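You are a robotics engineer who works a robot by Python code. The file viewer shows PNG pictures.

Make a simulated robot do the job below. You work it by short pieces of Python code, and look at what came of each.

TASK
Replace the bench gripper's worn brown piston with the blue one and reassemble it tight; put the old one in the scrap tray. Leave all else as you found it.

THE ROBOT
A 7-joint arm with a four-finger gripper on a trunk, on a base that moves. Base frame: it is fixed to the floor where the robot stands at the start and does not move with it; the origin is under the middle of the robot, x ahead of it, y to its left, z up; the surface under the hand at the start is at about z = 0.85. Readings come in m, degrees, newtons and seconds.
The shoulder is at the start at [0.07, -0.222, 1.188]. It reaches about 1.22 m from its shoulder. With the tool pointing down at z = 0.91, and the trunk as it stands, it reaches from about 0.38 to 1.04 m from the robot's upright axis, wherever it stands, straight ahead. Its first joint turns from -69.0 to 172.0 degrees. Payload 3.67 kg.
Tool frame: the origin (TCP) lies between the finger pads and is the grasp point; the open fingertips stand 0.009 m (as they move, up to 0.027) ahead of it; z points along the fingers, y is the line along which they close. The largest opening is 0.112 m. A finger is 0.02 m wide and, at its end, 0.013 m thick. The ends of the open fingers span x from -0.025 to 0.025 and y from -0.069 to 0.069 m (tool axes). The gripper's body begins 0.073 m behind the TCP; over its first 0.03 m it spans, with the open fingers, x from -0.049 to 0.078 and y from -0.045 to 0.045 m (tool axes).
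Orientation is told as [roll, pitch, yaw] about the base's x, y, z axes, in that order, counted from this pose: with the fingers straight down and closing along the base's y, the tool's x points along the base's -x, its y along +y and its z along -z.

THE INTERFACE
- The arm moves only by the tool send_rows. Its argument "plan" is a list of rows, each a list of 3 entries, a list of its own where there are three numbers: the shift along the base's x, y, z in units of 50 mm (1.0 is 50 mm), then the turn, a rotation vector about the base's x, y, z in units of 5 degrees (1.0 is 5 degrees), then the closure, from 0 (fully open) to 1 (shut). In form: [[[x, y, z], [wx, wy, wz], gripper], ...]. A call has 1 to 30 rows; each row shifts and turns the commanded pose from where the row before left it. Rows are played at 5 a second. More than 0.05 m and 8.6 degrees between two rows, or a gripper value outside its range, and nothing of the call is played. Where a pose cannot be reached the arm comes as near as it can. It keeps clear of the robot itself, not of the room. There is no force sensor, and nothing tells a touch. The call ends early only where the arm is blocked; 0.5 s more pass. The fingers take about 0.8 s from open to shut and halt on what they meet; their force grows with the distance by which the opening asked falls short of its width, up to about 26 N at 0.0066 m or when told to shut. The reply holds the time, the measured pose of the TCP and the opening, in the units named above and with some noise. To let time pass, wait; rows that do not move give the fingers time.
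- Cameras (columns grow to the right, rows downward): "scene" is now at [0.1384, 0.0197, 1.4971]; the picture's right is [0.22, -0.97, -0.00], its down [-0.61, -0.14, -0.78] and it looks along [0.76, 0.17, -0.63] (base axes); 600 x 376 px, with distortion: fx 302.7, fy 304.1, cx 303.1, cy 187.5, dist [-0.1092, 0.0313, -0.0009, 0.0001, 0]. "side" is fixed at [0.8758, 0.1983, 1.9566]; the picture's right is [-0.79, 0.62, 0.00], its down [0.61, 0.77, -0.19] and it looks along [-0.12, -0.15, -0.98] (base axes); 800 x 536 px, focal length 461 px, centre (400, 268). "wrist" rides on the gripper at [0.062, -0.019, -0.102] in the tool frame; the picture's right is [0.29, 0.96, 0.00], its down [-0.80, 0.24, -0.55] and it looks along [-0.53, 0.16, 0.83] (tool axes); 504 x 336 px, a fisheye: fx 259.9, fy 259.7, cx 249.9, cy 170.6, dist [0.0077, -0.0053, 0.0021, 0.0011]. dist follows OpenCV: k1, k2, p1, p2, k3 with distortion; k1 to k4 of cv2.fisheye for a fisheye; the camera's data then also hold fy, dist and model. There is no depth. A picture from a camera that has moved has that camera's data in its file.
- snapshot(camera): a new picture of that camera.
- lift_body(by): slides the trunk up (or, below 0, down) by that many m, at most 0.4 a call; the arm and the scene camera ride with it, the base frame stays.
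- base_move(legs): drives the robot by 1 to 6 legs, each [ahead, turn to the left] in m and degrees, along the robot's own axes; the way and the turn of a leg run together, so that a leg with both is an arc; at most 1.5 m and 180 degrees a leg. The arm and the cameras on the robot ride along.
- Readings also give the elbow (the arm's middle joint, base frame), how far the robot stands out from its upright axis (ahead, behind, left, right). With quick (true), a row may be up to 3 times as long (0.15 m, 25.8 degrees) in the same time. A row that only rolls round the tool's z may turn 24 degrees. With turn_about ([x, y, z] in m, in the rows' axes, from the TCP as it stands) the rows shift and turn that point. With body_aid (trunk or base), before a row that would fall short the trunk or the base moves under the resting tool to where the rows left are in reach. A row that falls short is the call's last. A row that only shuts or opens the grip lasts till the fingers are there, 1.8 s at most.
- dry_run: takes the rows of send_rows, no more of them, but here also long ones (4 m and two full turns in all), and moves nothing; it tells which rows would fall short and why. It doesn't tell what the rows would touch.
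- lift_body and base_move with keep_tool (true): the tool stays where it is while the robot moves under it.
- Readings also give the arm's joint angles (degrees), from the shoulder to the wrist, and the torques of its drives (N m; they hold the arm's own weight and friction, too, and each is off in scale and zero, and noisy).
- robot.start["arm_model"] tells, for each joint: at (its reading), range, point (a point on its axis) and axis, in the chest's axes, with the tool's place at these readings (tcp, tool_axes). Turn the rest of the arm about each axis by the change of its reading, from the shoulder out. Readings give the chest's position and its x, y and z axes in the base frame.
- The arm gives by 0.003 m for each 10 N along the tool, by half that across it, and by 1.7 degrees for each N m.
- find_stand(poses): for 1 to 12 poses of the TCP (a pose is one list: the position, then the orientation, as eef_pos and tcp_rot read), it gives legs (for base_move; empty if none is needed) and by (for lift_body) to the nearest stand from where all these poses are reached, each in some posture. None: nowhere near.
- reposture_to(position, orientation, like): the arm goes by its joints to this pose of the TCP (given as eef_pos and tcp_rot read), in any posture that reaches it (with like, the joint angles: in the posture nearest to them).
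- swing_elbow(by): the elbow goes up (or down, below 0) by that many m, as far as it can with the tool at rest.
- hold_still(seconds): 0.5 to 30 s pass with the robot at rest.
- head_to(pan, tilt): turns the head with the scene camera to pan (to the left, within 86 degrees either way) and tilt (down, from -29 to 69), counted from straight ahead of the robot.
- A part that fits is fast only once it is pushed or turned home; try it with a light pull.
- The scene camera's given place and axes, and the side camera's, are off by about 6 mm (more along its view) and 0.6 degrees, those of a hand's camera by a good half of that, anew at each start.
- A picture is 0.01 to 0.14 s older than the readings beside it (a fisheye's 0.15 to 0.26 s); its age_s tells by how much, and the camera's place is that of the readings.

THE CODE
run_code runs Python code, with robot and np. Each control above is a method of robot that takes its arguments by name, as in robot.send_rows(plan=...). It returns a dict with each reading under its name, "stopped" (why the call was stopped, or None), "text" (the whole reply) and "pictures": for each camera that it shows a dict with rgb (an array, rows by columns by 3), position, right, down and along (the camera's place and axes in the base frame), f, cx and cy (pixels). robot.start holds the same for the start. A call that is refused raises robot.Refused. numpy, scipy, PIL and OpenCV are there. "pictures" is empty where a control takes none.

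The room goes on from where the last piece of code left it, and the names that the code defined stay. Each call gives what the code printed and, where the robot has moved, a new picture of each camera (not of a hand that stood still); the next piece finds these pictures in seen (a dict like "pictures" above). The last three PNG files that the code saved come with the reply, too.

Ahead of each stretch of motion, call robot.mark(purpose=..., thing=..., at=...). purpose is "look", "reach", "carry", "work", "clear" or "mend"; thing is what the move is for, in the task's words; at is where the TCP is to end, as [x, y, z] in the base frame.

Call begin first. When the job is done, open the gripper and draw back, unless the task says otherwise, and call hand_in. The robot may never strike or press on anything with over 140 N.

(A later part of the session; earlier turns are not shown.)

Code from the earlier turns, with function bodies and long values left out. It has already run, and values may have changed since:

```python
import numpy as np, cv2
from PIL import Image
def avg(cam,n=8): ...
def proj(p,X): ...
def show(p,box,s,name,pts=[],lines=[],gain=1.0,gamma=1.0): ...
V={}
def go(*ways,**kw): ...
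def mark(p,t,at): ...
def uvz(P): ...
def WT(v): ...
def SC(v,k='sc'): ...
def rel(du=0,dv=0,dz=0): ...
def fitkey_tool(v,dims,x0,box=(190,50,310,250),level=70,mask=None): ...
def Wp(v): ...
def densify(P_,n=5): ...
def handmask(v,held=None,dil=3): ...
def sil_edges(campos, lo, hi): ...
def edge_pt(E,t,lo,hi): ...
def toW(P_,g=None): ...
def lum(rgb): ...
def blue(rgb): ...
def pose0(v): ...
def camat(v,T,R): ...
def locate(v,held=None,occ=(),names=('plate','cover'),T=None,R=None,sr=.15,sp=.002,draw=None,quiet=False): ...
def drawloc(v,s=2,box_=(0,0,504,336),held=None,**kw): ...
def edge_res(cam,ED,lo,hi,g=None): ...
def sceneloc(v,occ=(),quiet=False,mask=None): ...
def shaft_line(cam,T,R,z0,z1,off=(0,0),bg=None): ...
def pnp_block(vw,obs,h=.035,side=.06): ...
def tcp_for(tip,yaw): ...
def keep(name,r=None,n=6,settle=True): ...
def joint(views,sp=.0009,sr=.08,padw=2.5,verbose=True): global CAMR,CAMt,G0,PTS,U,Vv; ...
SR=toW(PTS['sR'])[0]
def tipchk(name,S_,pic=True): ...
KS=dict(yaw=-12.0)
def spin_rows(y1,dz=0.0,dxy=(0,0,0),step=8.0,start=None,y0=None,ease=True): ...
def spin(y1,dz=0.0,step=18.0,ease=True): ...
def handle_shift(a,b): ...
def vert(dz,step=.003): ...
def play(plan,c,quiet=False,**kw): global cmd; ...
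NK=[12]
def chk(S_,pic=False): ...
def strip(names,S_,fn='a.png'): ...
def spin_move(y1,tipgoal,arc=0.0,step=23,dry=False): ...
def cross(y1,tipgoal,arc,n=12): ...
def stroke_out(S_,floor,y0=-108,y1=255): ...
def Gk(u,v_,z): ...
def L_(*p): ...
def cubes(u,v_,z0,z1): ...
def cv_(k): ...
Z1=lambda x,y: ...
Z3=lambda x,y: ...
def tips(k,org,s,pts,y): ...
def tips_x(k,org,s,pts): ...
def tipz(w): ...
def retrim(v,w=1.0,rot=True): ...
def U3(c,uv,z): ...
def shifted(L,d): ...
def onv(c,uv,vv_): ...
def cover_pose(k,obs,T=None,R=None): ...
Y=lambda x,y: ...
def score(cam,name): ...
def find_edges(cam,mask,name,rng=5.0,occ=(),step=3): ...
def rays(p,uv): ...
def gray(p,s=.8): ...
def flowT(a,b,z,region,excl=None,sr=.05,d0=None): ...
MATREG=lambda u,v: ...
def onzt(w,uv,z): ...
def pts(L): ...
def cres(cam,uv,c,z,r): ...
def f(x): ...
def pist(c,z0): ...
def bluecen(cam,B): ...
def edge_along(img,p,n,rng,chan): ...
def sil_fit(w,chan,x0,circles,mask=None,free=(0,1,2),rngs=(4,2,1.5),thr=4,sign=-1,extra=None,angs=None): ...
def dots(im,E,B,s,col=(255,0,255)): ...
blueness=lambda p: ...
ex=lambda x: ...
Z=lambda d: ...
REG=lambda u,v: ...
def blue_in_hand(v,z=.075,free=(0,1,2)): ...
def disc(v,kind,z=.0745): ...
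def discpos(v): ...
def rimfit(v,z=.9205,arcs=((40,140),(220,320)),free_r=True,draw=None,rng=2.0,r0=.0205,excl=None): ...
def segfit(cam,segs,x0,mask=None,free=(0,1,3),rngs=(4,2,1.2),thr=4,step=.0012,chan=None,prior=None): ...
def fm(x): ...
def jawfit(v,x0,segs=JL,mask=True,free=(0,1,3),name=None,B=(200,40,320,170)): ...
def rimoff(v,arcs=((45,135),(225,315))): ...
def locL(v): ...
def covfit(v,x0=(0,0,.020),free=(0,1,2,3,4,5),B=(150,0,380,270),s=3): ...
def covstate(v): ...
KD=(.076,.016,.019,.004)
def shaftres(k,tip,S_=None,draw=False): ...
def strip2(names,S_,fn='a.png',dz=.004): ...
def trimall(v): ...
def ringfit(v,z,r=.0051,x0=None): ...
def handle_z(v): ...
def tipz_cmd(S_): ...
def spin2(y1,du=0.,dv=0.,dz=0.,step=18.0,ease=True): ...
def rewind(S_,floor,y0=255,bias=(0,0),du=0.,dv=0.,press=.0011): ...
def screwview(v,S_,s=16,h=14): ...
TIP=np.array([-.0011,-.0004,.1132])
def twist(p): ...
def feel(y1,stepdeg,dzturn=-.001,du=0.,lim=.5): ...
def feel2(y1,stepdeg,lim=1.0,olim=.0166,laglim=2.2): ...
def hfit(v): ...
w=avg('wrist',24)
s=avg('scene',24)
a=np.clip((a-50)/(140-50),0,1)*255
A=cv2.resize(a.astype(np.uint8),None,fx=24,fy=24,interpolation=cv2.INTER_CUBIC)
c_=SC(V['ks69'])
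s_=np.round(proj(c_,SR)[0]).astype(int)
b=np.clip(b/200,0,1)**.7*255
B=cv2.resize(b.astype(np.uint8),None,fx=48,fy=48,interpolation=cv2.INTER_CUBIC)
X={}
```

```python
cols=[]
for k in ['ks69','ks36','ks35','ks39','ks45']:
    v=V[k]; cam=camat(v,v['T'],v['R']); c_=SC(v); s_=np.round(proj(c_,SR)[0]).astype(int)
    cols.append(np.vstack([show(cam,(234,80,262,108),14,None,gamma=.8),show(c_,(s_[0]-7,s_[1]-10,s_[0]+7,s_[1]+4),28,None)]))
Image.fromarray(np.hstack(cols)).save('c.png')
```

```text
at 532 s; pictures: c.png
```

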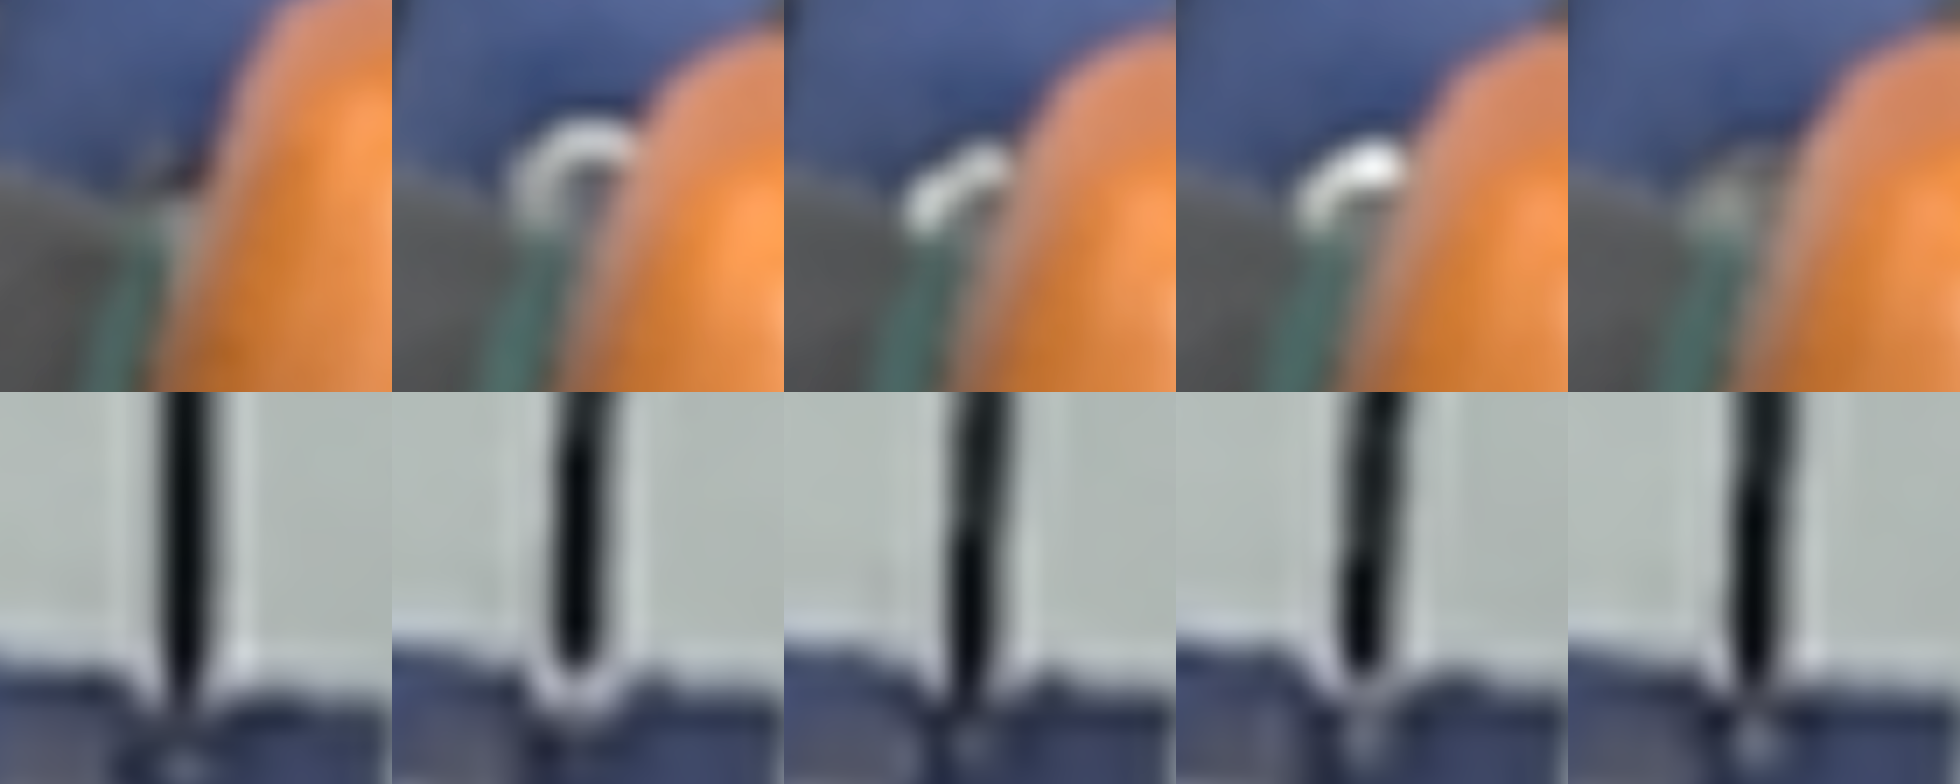

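```python
TIP=np.array([-.0005,-.0004,.1166])
v=V['ks69']; d=uvz(v['T']+v['R']@TIP)-uvz(SR); print(np.round(d*1e3,2),tipz_cmd(SR))
mark('work','right cover screw',rel(dz=-.0055))
go((rel(-d[0],-d[1],-.0013-d[2]),None,None,.002),ease=False)
v,d=chk(SR); print(np.round(handle_z(v),2),v['r']['joint torques'],'cmd tip z',tipz_cmd(SR))
spin2(211,dz=-.0001,step=10)
v,d=chk(SR); print(np.round(handle_z(v),2),v['r']['joint torques'],'cmd tip z',tipz_cmd(SR))
cols=[]
for k in ['ks69','ks70','ks71']:
    v=V[k]; cam=camat(v,v['T'],v['R']); c_=SC(v); s_=np.round(proj(c_,SR)[0]).astype(int)
    cols.append(np.vstack([show(cam,(234,80,262,108),14,None,gamma=.8),show(c_,(s_[0]-7,s_[1]-10,s_[0]+7,s_[1]+4),28,None)]))
    print(k,end=' '); fitkey_tool(v,KD,np.zeros(6),box=(190,40,320,250))
Image.fromarray(np.hstack(cols)).save('c.png')
```

```text
[0.42 0.49 4.25] 0.0046000000000000485
  ks70 yaw 251 tip [0.3  0.68 1.07] T-cmd [-0.7   0.52  2.02] dyaw -0.29 open 0.0155 tq7 -0.04 q7 -166.6 {'plate': 56, 'cover': 52}
[ 77.25 228.5 ] [29.64, -7.65, 13.95, 2.76, -0.18, -0.57, -0.04] cmd tip z -0.0009481652111508199
  ks71 yaw 211 tip [0.9  1.39 1.29] T-cmd [0.34 1.99 2.34] dyaw -0.30 open 0.0155 tq7 -0.1 q7 -126.5 {'plate': 27, 'cover': 69}
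[ 77.25 228.  ] [30.01, -9.29, 14.1, 3.77, 0.24, -1.24, -0.1] cmd tip z -0.0010481652111508089
ks69 (0.076, 0.016, 0.019, 0.004) [0.2193 1.1099 9.827 ] [-4.3378 -3.1603 -0.7107] 1.4913589672521859
ks70 (0.076, 0.016, 0.019, 0.004) [ 0.0677  1.3071 10.413 ] [-4.299  -4.3101 -0.9033] 2.125841085620001
ks71 (0.076, 0.016, 0.019, 0.004) [ 0.3354  1.2473 10.5692] [-4.2694 -4.1716 -0.8968] 2.358389162732625
at 535 s; pictures: scene, wrist, side, c.png
```

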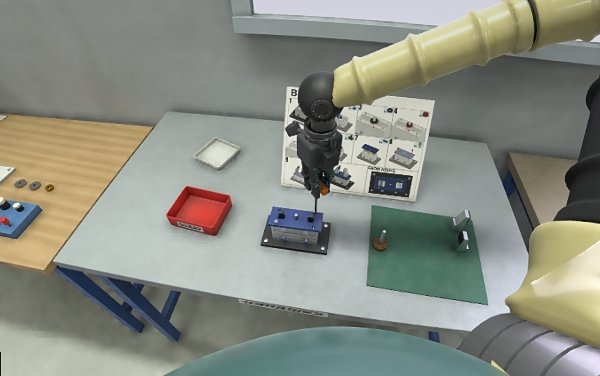

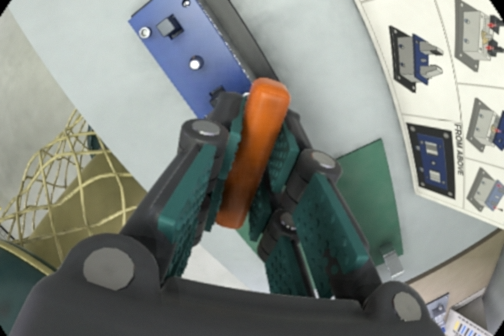

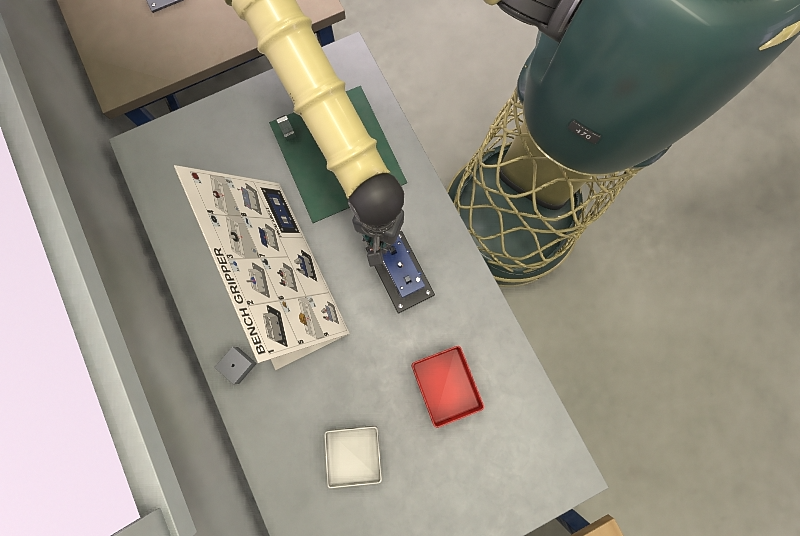

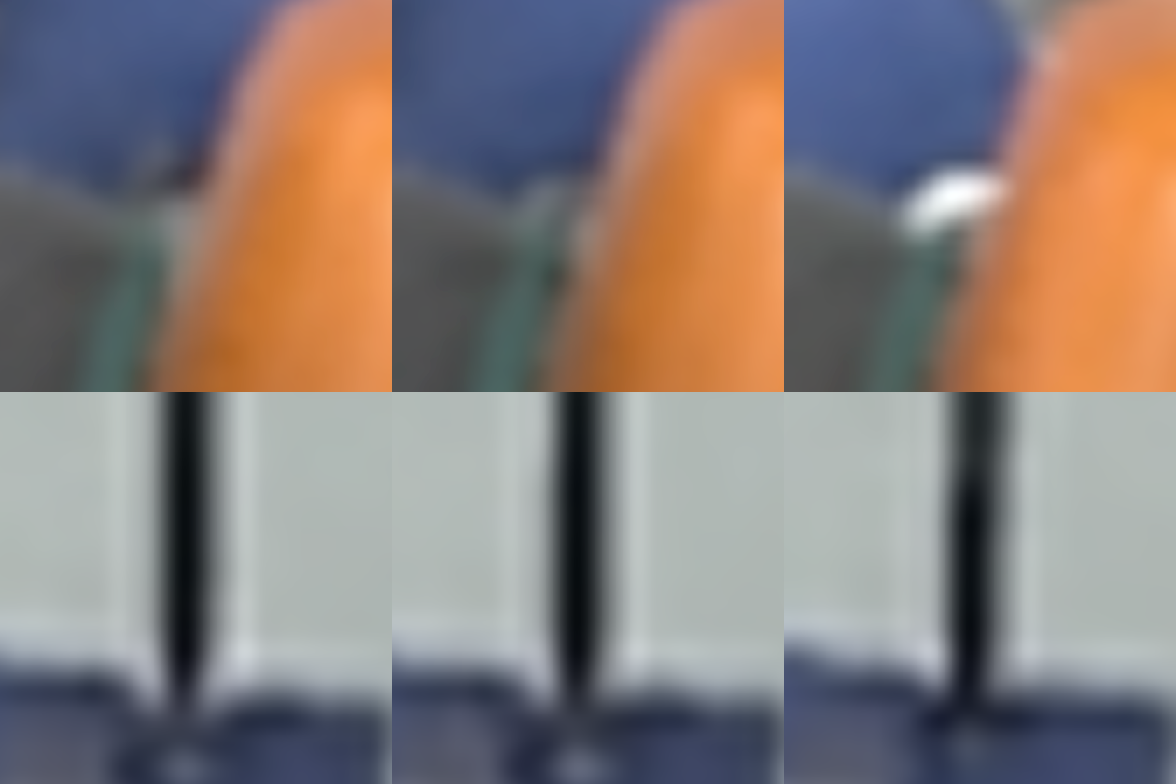

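```python
for k in ['ks50','ks51','ks52','ks54','ks55','ks57','ks58','ks60','ks62','ks65','ks68']: print(k,round((V[k]['r']['eef_pos'][2]-.1132-.9336)*1e3,1),end='; ')
print()
for k in ['ks69','ks70','ks71']: print(k,round((V[k]['r']['eef_pos'][2]-TIP[2]-.9336)*1e3,1),end='; ')
print()
spin2(-108,du=-.0012,dv=-.0005,dz=-.0007,step=17)
v,d=chk(SR); print(np.round(handle_z(v),2),v['r']['joint torques'],'cmd tip z',tipz_cmd(SR),'read',round((v['r']['eef_pos'][2]-TIP[2]-.9336)*1e3,1))
print('ring',ringfit(v,TIP[2]-.0044,x0=TIP[0]))
def strip3(names,S_):
    cols=[]
    for k in names:
        v=V[k]; cam=camat(v,v['T'],v['R']); c_=SC(v); s_=np.round(proj(c_,S_)[0]).astype(int)
        cols.append(np.vstack([show(cam,(234,80,262,108),14,None,gamma=.8),show(c_,(s_[0]-7,s_[1]-10,s_[0]+7,s_[1]+4),28,None)]))
    Image.fromarray(np.hstack(cols)).save('c.png')
strip3(['ks70','ks71','ks72','ks41','ks38'],SR)
```

```text
ks50 1.1; ks51 0.4; ks52 -0.7; ks54 0.3; ks55 -1.9; ks57 -1.0; ks58 -1.5; ks60 -0.7; ks62 -2.5; ks65 -2.6; ks68 -1.7; 
ks69 5.3; ks70 1.8; ks71 1.3; 
  ks72 yaw -108 tip [-0.03  0.37 -0.92] T-cmd [-0.45  2.07  0.82] dyaw -0.54 open 0.0155 tq7 -0.32 q7 155.2 {'plate': 57, 'cover': 52}
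[ 77.25 228.  ] [32.59, 1.46, 1.97, -1.83, -0.65, -1.17, -0.32] cmd tip z -0.0017481652111507318 read 1.0
ring ([0.46, 0.93], 9, 0.03)
at 540 s; pictures: scene, wrist, side, c.png
```

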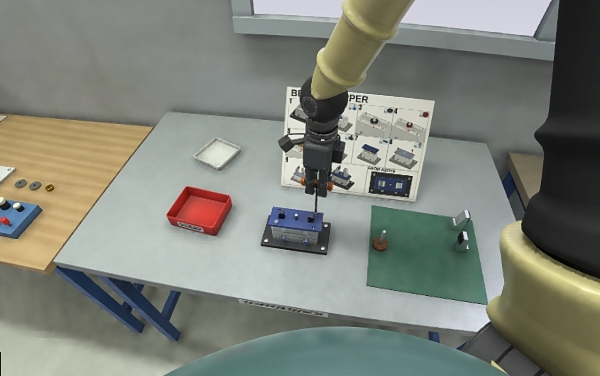

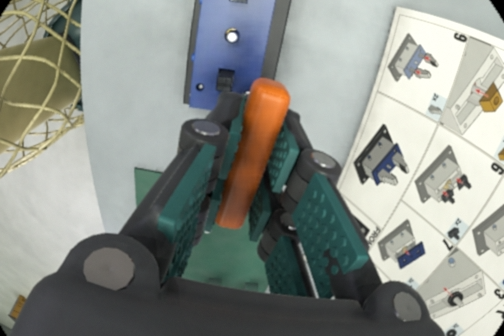

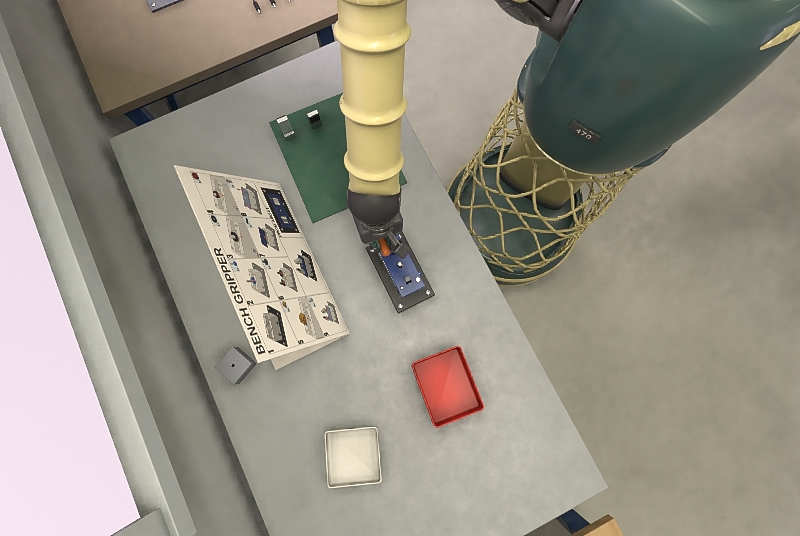

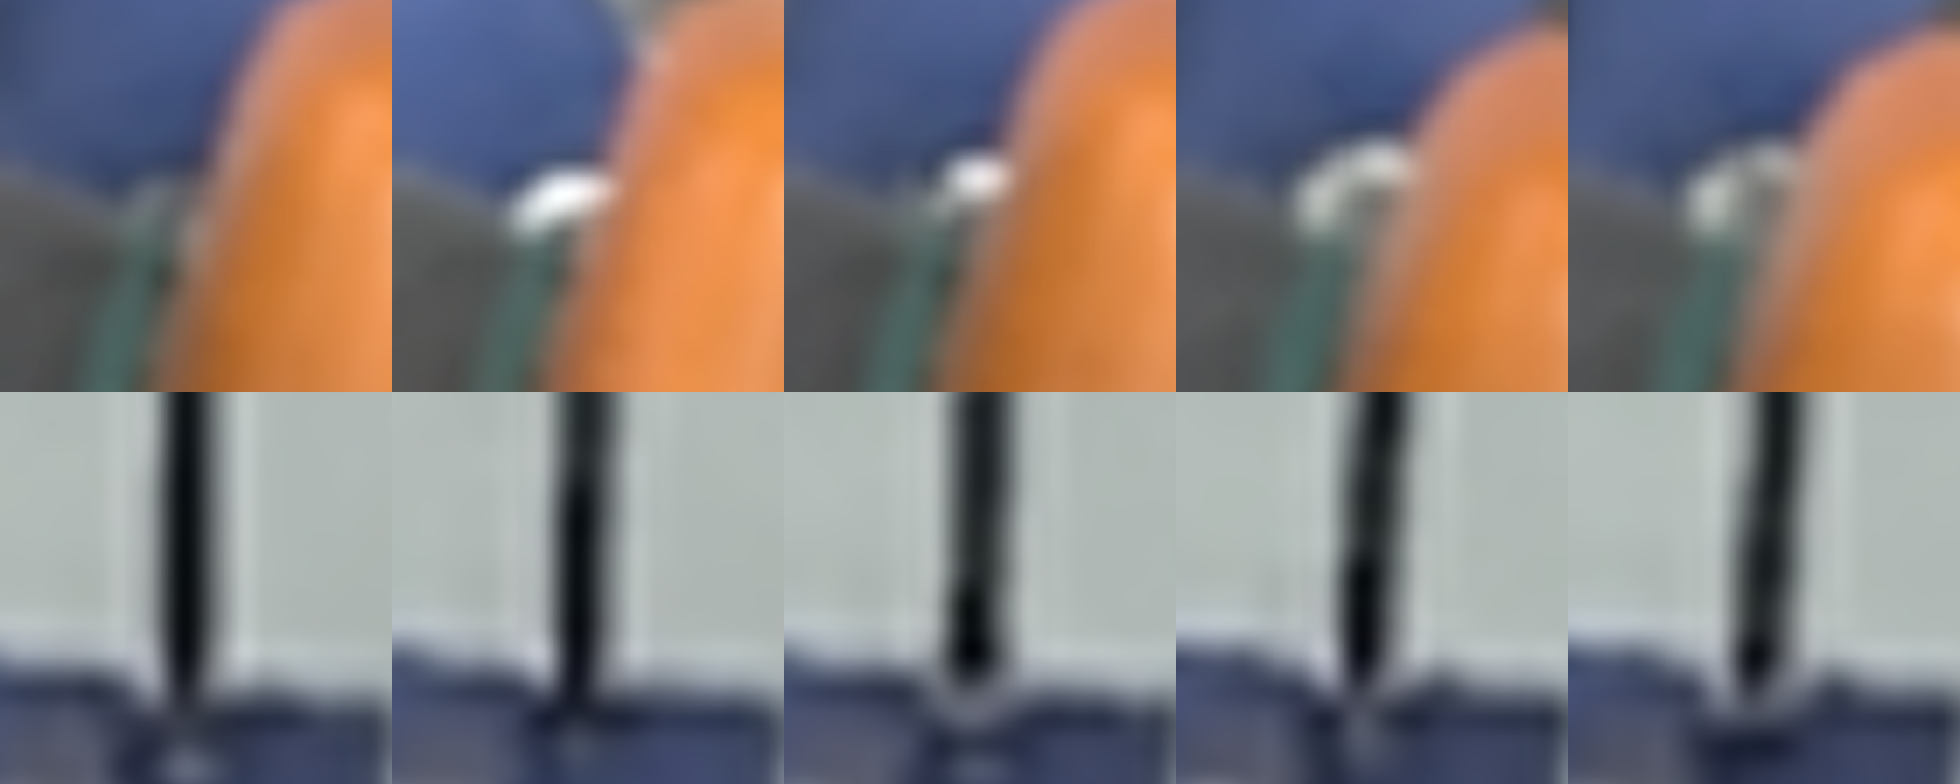

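```python
d1=rewind(SR,-.0003,y0=252,du=.0008,press=.0013)
print('cmd tip z',tipz_cmd(SR))
if d1[2]<.0016:
    spin2(-108,du=-.0010,dz=-.001,step=17)
    v,d=chk(SR); print(np.round(handle_z(v),2),v['r']['joint torques'],'cmd tip z',tipz_cmd(SR),'read',round((v['r']['eef_pos'][2]-TIP[2]-.9336)*1e3,1))
    print('ring',ringfit(v,TIP[2]-.0044,x0=TIP[0]))
strip3(['ks%d'%i for i in range(72,NK[0]+1)],SR)
```

```text
ks73 yaw 252 tip [-2.52  0.33  7.76] T-cmd [-2.74  1.33  1.26] dyaw -0.13 open 0.0155 tq7 -0.27 q7 -167.8 {'plate': 54, 'cover': 55}
  ks74 yaw 252 tip [-0.6  -0.07 -0.93] T-cmd [-2.92  0.82  1.93] dyaw -0.23 open 0.0155 tq7 0.02 q7 -167.0 {'plate': 56, 'cover': 55}
   ring ([-0.04, 0.39], 12, 0.01) handle rows [ 77.3 228. ] tq [-0.16, -0.36, 0.02]
cmd tip z -0.0028575434941683353
  ks75 yaw -108 tip [ 1.75 -0.07 -1.93] T-cmd [-1.32  1.86  1.92] dyaw -0.51 open 0.0155 tq7 -0.16 q7 153.3 {'plate': 57, 'cover': 52}
[ 76.75 229.25] [31.7, 0.36, 1.18, -1.9, -0.37, -1.21, -0.16] cmd tip z -0.003857543494168225 read -0.8
ring None
at 554 s; pictures: scene, wrist, side, c.png
```

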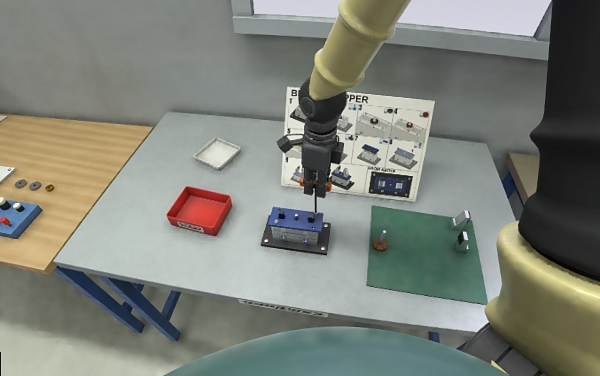

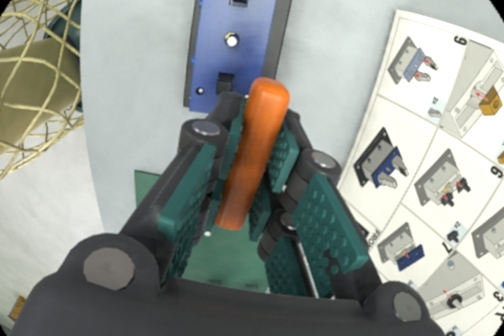

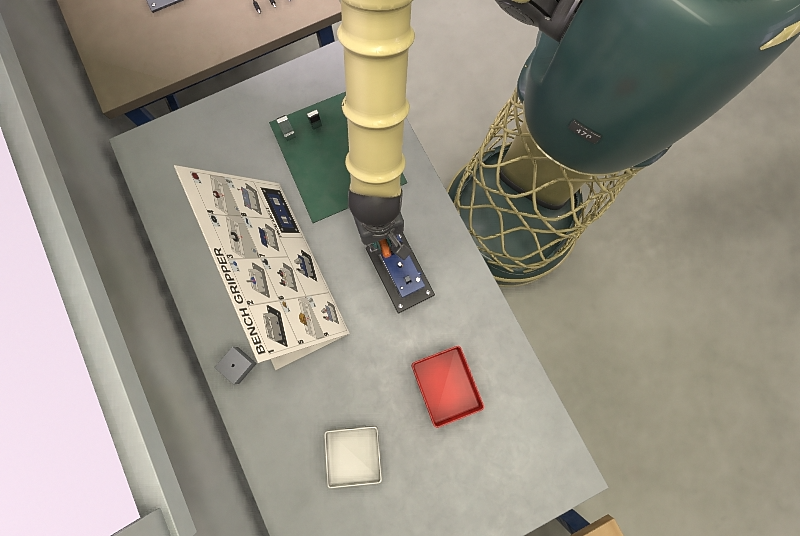

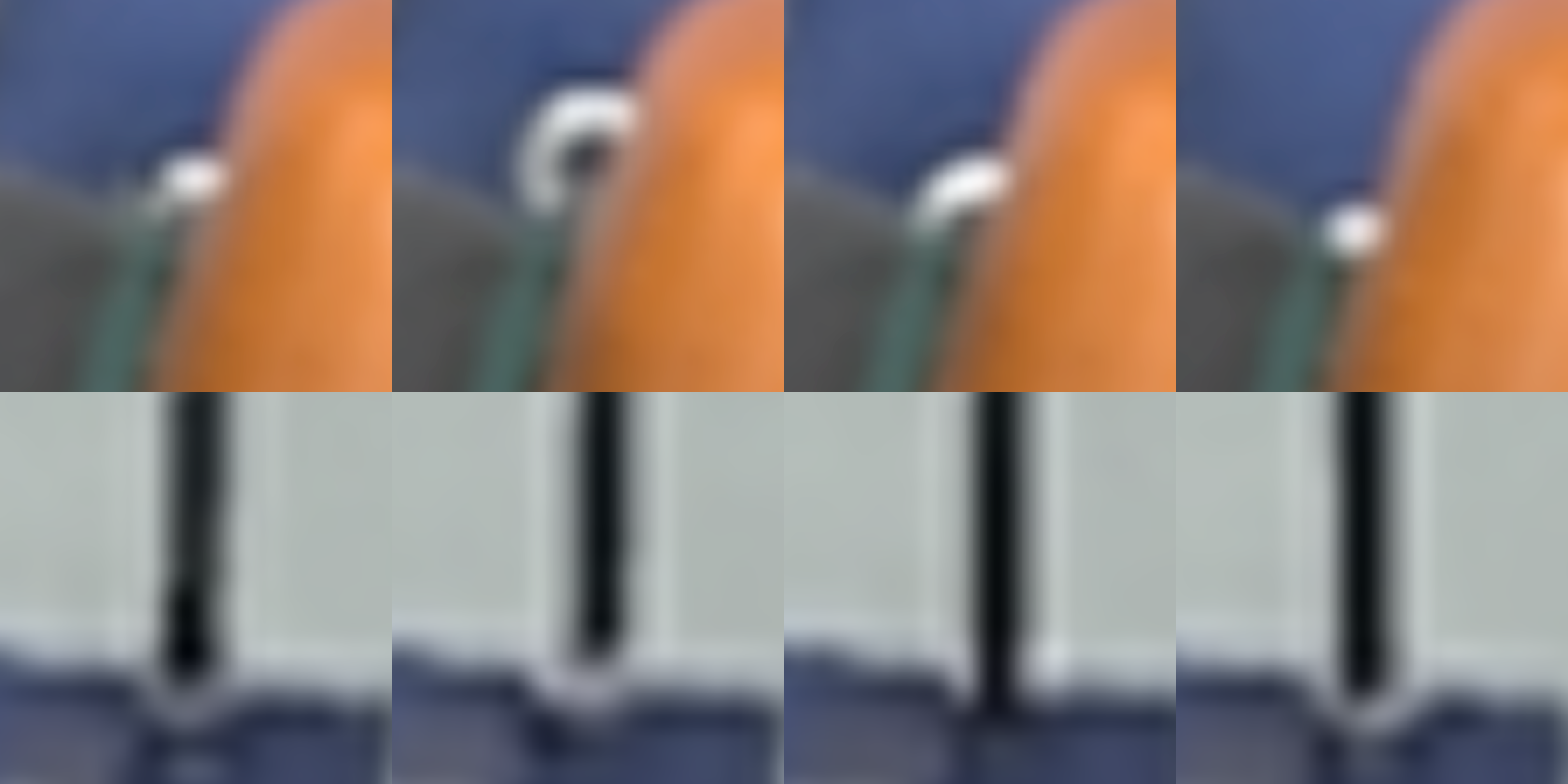

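```python
vert(-.0015+.006-tipz_cmd(SR),.004); spin2(252,du=.0018,step=23)
v,d=chk(SR); print(np.round(handle_z(v),2))
for k in ['ks69','ks73','ks76']:
    print(k,end=' '); fitkey_tool(V[k],KD,np.zeros(6),box=(190,40,320,250)); shaftres(k,TIP)
strip3(['ks73','ks74','ks76'],SR)
```

```text
ks76 yaw 252 tip [ 2.05 -1.27  6.57] T-cmd [-1.36  0.21  2.07] dyaw 0.03 open 0.0155 tq7 0.14 q7 -167.7 {'plate': 56, 'cover': 54}
[ 76.75 229.25]
ks69 (0.076, 0.016, 0.019, 0.004) [0.2193 1.1099 9.827 ] [-4.3378 -3.1603 -0.7107] 1.4913589672521859
ks69 yaw -109 right in tool [-0.96  0.29  0.  ] res mm by depth [(48, np.float64(0.2)), (55, np.float64(-1.1)), (63, np.float64(-0.9)), (70, np.float64(-0.7)), (78, np.float64(-0.5)), (86, np.float64(-0.3)), (94, np.float64(-0.1))] med -0.52
ks73 (0.076, 0.016, 0.019, 0.004) [ 0.084   1.3341 10.3965] [-4.3018 -3.4963 -0.9458] 1.9055180552801325
ks73 yaw -108 right in tool [-0.96  0.27  0.  ] res mm by depth [(48, np.float64(1.0)), (55, np.float64(-1.5)), (63, np.float64(-1.5)), (70, np.float64(-1.4)), (78, np.float64(-1.2)), (86, np.float64(-1.2)), (93, np.float64(-0.9))] med -1.25
ks76 (0.076, 0.016, 0.019, 0.004) [ 0.2347  1.1696 10.1481] [-4.9373 -4.9756 -0.8078] 1.6993058063475548
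ks76 yaw -108 right in tool [-0.96  0.27  0.  ] res mm by depth [(46, np.float64(2.0)), (54, np.float64(0.3)), (61, np.float64(0.6)), (68, np.float64(1.0)), (76, np.float64(1.2)), (84, np.float64(1.4)), (92, np.float64(1.7))] med 1.18
at 559 s; pictures: scene, wrist, side, c.png
```

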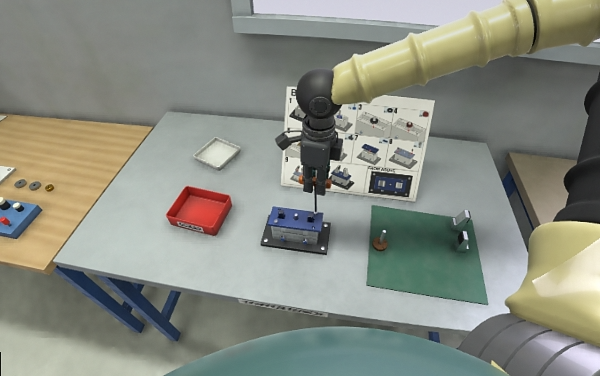

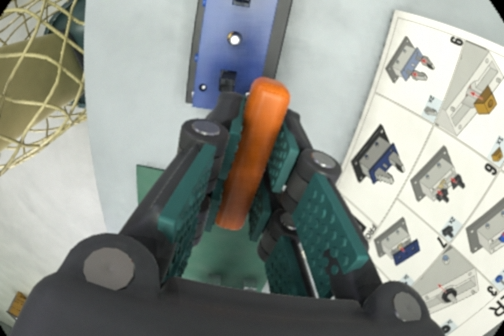

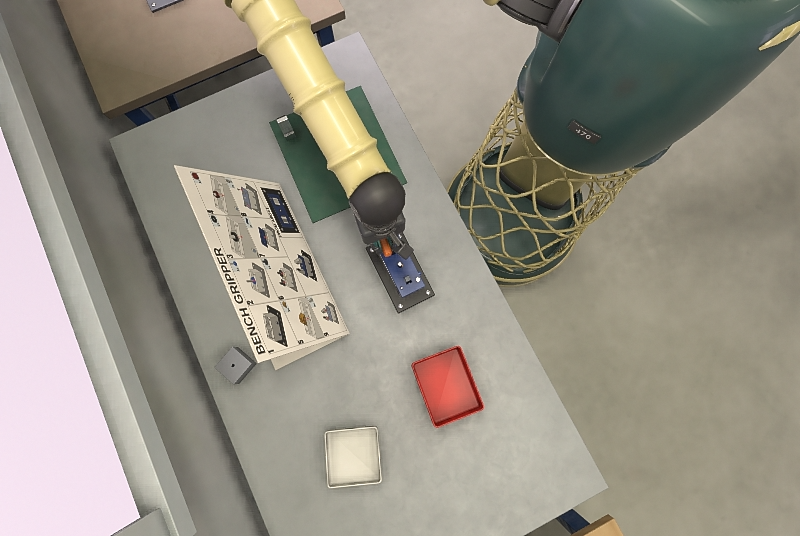

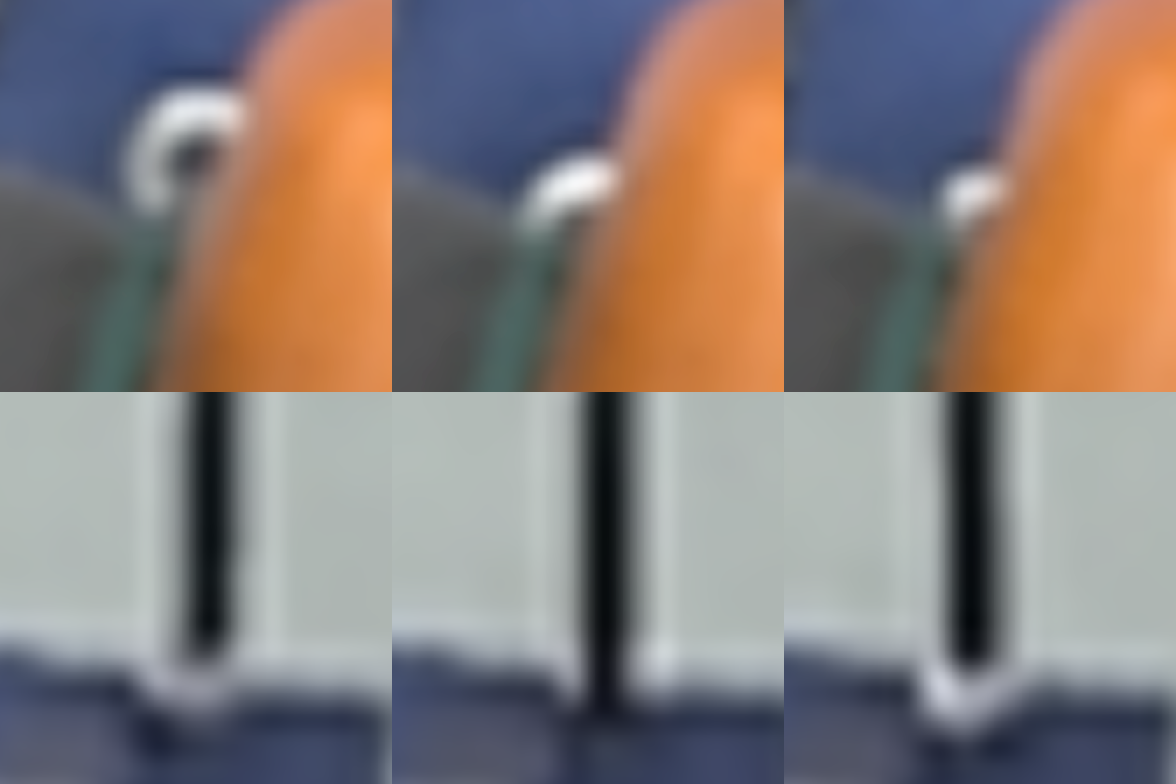

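```python
TIP=np.array([-.0026,-.0003,.1166])
v=V['ks76']; d=uvz(v['T']+v['R']@TIP)-uvz(SR); print(np.round(d*1e3,2))
go((rel(-d[0],-d[1],.004-d[2]),None,None,.003),(rel(-d[0],-d[1],-.0015-.0016-d[2]),None,None,.003),ease=False)
v,d1=chk(SR); print(np.round(handle_z(v),2),v['r']['joint torques'],'cmd tip z',tipz_cmd(SR),'ring',ringfit(v,TIP[2]-.0044,x0=TIP[0]))
if d1[2]<.0002:
    spin2(-108,du=-.0018,dv=-.0008,dz=-.001,step=17)
    v,d=chk(SR); print(np.round(handle_z(v),2),v['r']['joint torques'],'cmd tip z',tipz_cmd(SR),'read',round((v['r']['eef_pos'][2]-TIP[2]-.9336)*1e3,1))
    print('ring',ringfit(v,TIP[2]-.0044,x0=TIP[0]))
strip3(['ks%d'%i for i in range(76,NK[0]+1)],SR)
```

```text
[-0.05 -1.4   6.57]
  ks77 yaw 252 tip [ 0.03  0.1  -2.11] T-cmd [-1.8   0.66  3.07] dyaw -0.02 open 0.0155 tq7 0.0 q7 -167.7 {'plate': 57, 'cover': 54}
[ 76.75 229.25] [29.88, -10.31, 13.77, 2.55, -0.74, -0.9, 0.0] cmd tip z -0.005169916484491055 ring None
  ks78 yaw -108 tip [-1.07  0.02 -3.21] T-cmd [-2.44  0.82  2.99] dyaw -0.19 open 0.0155 tq7 -0.13 q7 153.4 {'plate': 57, 'cover': 52}
[ 77.   229.25] [30.73, -0.84, 2.16, -0.14, -0.53, -1.54, -0.13] cmd tip z -0.006169916484490945 read -2.1
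ring None
at 567 s; pictures: scene, wrist, side, c.png
```

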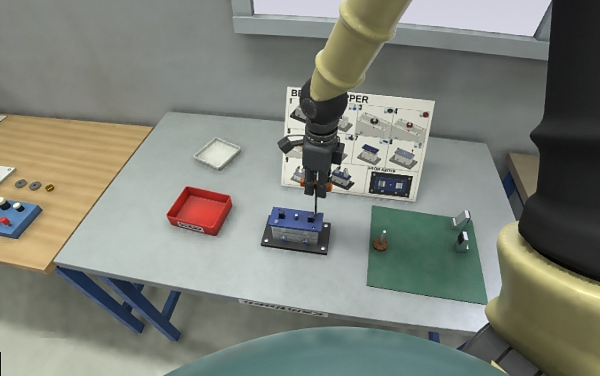

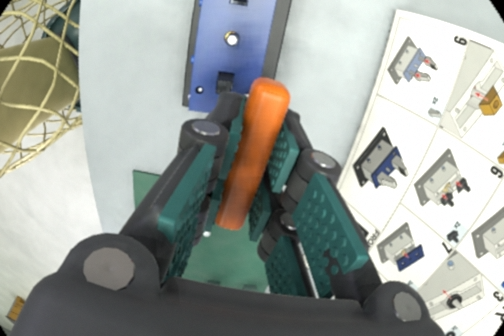

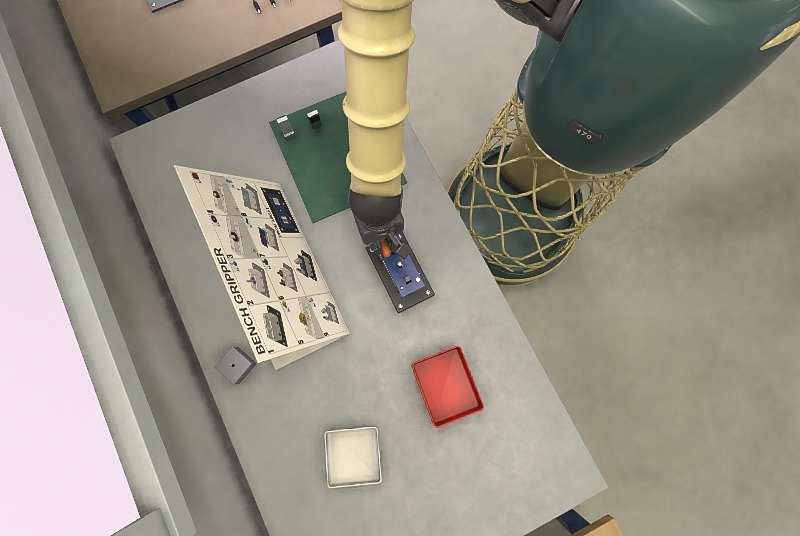

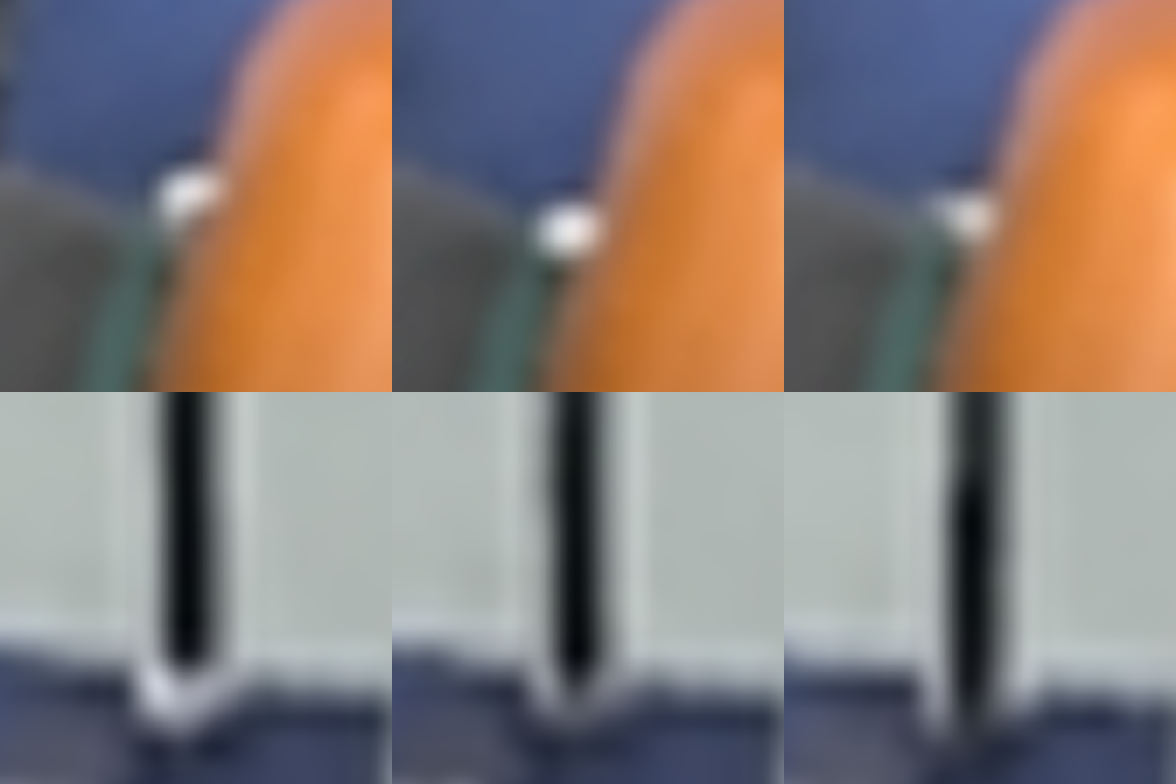

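```python
TIP=np.array([-.0022,-.0003,.1166])
vert(-.003+.0052-tipz_cmd(SR),.004); spin2(252,du=.0012,dv=.0006,step=23)
v,d=chk(SR); print(np.round(handle_z(v),2)); shaftres('ks%d'%NK[0],TIP)
assert np.linalg.norm(d[:2])<.003
if np.linalg.norm(d[:2])>.0004: go((rel(-d[0],-d[1],.0025-d[2]),None,None,.003),(rel(-d[0],-d[1],-.003-.0014-d[2]),None,None,.003),ease=False)
else: go((rel(-d[0],-d[1],-.003-.0014-d[2]),None,None,.003),ease=False)
v,d1=chk(SR); print(np.round(handle_z(v),2),v['r']['joint torques'],'cmd tip z',tipz_cmd(SR))
def feel3(y1,stepdeg,dzturn=-.001,du=0.,dv=0.,lim=.45):
    while KS['yaw']>y1+1e-6:
        y=max(y1,KS['yaw']-stepdeg); f=(KS['yaw']-y)/360
        r=spin2(y,du=du*f,dv=dv*f,dz=dzturn*f,step=15,ease=False); tq=r['joint torques'][6]; dy=(r['tcp_rot'][2]-y+180)%360-180
        tw=twist(avg('wrist',2))
        print('   yaw',round(y),'tq7',tq,'lag %.1f'%dy,'open',r['opening'],'twist',tw,round(tw[0]-tw[1],2),'z %.1f'%((r['eef_pos'][2]-TIP[2]-.9336)*1e3))
        if tq>lim or r['opening']>.0160 or dy>1.0: return True
    return False
if d1[2]<-.0015:
    print(feel3(-108,45,du=-.0012,dv=-.0006))
    v,d=chk(SR); print(np.round(handle_z(v),2))
strip3(['ks%d'%i for i in range(78,NK[0]+1)],SR)
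```

```text
ks79 yaw 252 tip [-1.01 -2.01  5.17] T-cmd [-2.38 -1.65  2.97] dyaw -0.08 open 0.0155 tq7 0.21 q7 -167.5 {'plate': 55, 'cover': 54}
[ 77.25 229.25]
ks79 yaw -108 right in tool [-0.96  0.27  0.  ] res mm by depth [(47, np.float64(-1.1)), (54, np.float64(-2.3)), (61, np.float64(-2.0)), (69, np.float64(-1.7)), (77, np.float64(-1.5)), (84, np.float64(-1.2)), (92, np.float64(-1.0))] med -1.51
  ks80 yaw 252 tip [0.31 1.25 0.23] T-cmd [-1.94 -0.54  7.6 ] dyaw -0.05 open 0.0155 tq7 -0.01 q7 -167.6 {'plate': 55, 'cover': 52}
[ 76.75 229.25] [24.83, -9.95, 9.28, 0.93, -0.37, -0.23, -0.01] cmd tip z -0.007369108645071676
at 574 s; pictures: scene, wrist, side, c.png
```

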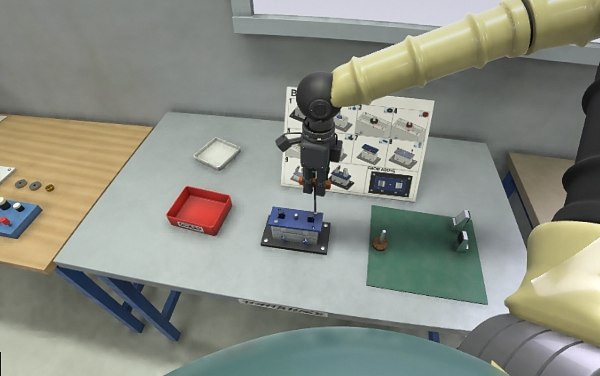

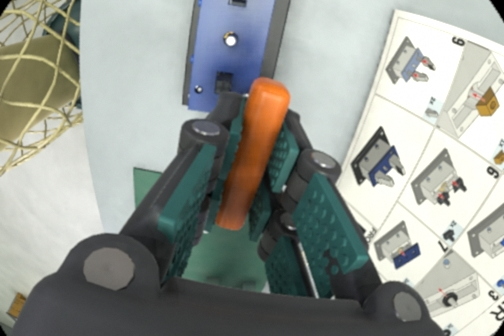

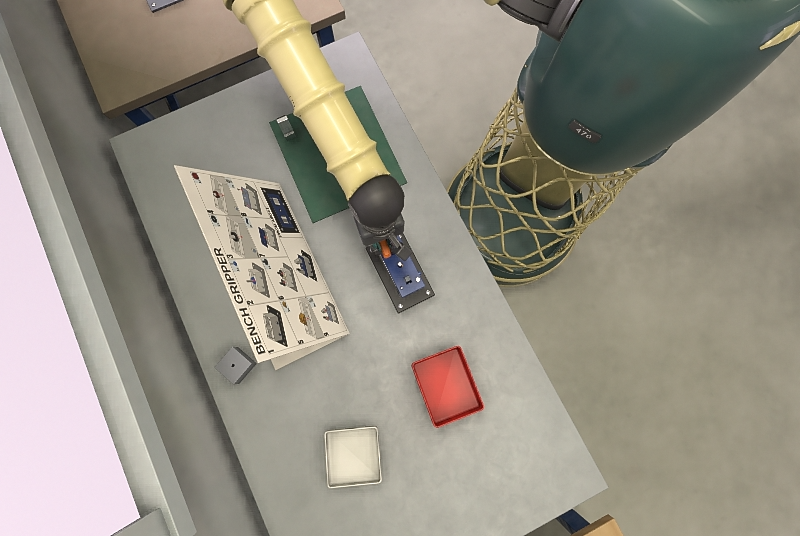

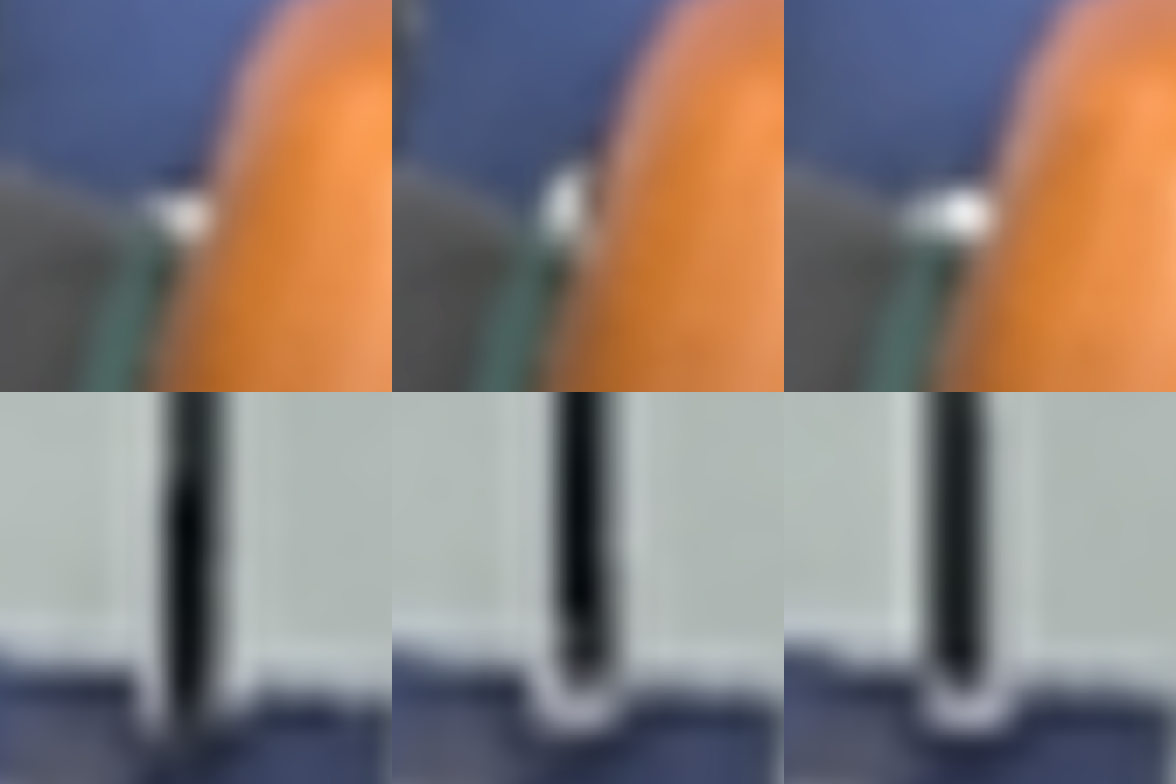

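```python
mark('mend','right cover screw',rel(-.0009,-.0003,0))
go((rel(-.0003,-.0001,.0040),None,None,.002),(rel(-.0010,-.0004,.0038),None,None,.001),(rel(-.0010,-.0004,.0003),None,None,.002),ease=False)
TIP=np.array([-.0014,-.0003,.1166])
v,d1=chk(SR); print(np.round(handle_z(v),2),v['r']['joint torques'],'cmd tip z',tipz_cmd(SR))
strip3(['ks%d'%i for i in range(78,NK[0]+1)],SR)
```

```text
ks81 yaw 252 tip [ 1.02  0.25 -3.05] T-cmd [-1.58 -1.18  4.02] dyaw -0.09 open 0.0155 tq7 -0.15 q7 -167.3 {'plate': 57, 'cover': 53}
[ 77.   229.25] [31.82, -8.97, 15.01, 1.49, -0.25, -0.71, -0.15] cmd tip z -0.007069108645071709
at 576 s; pictures: scene, wrist, side, c.png
```

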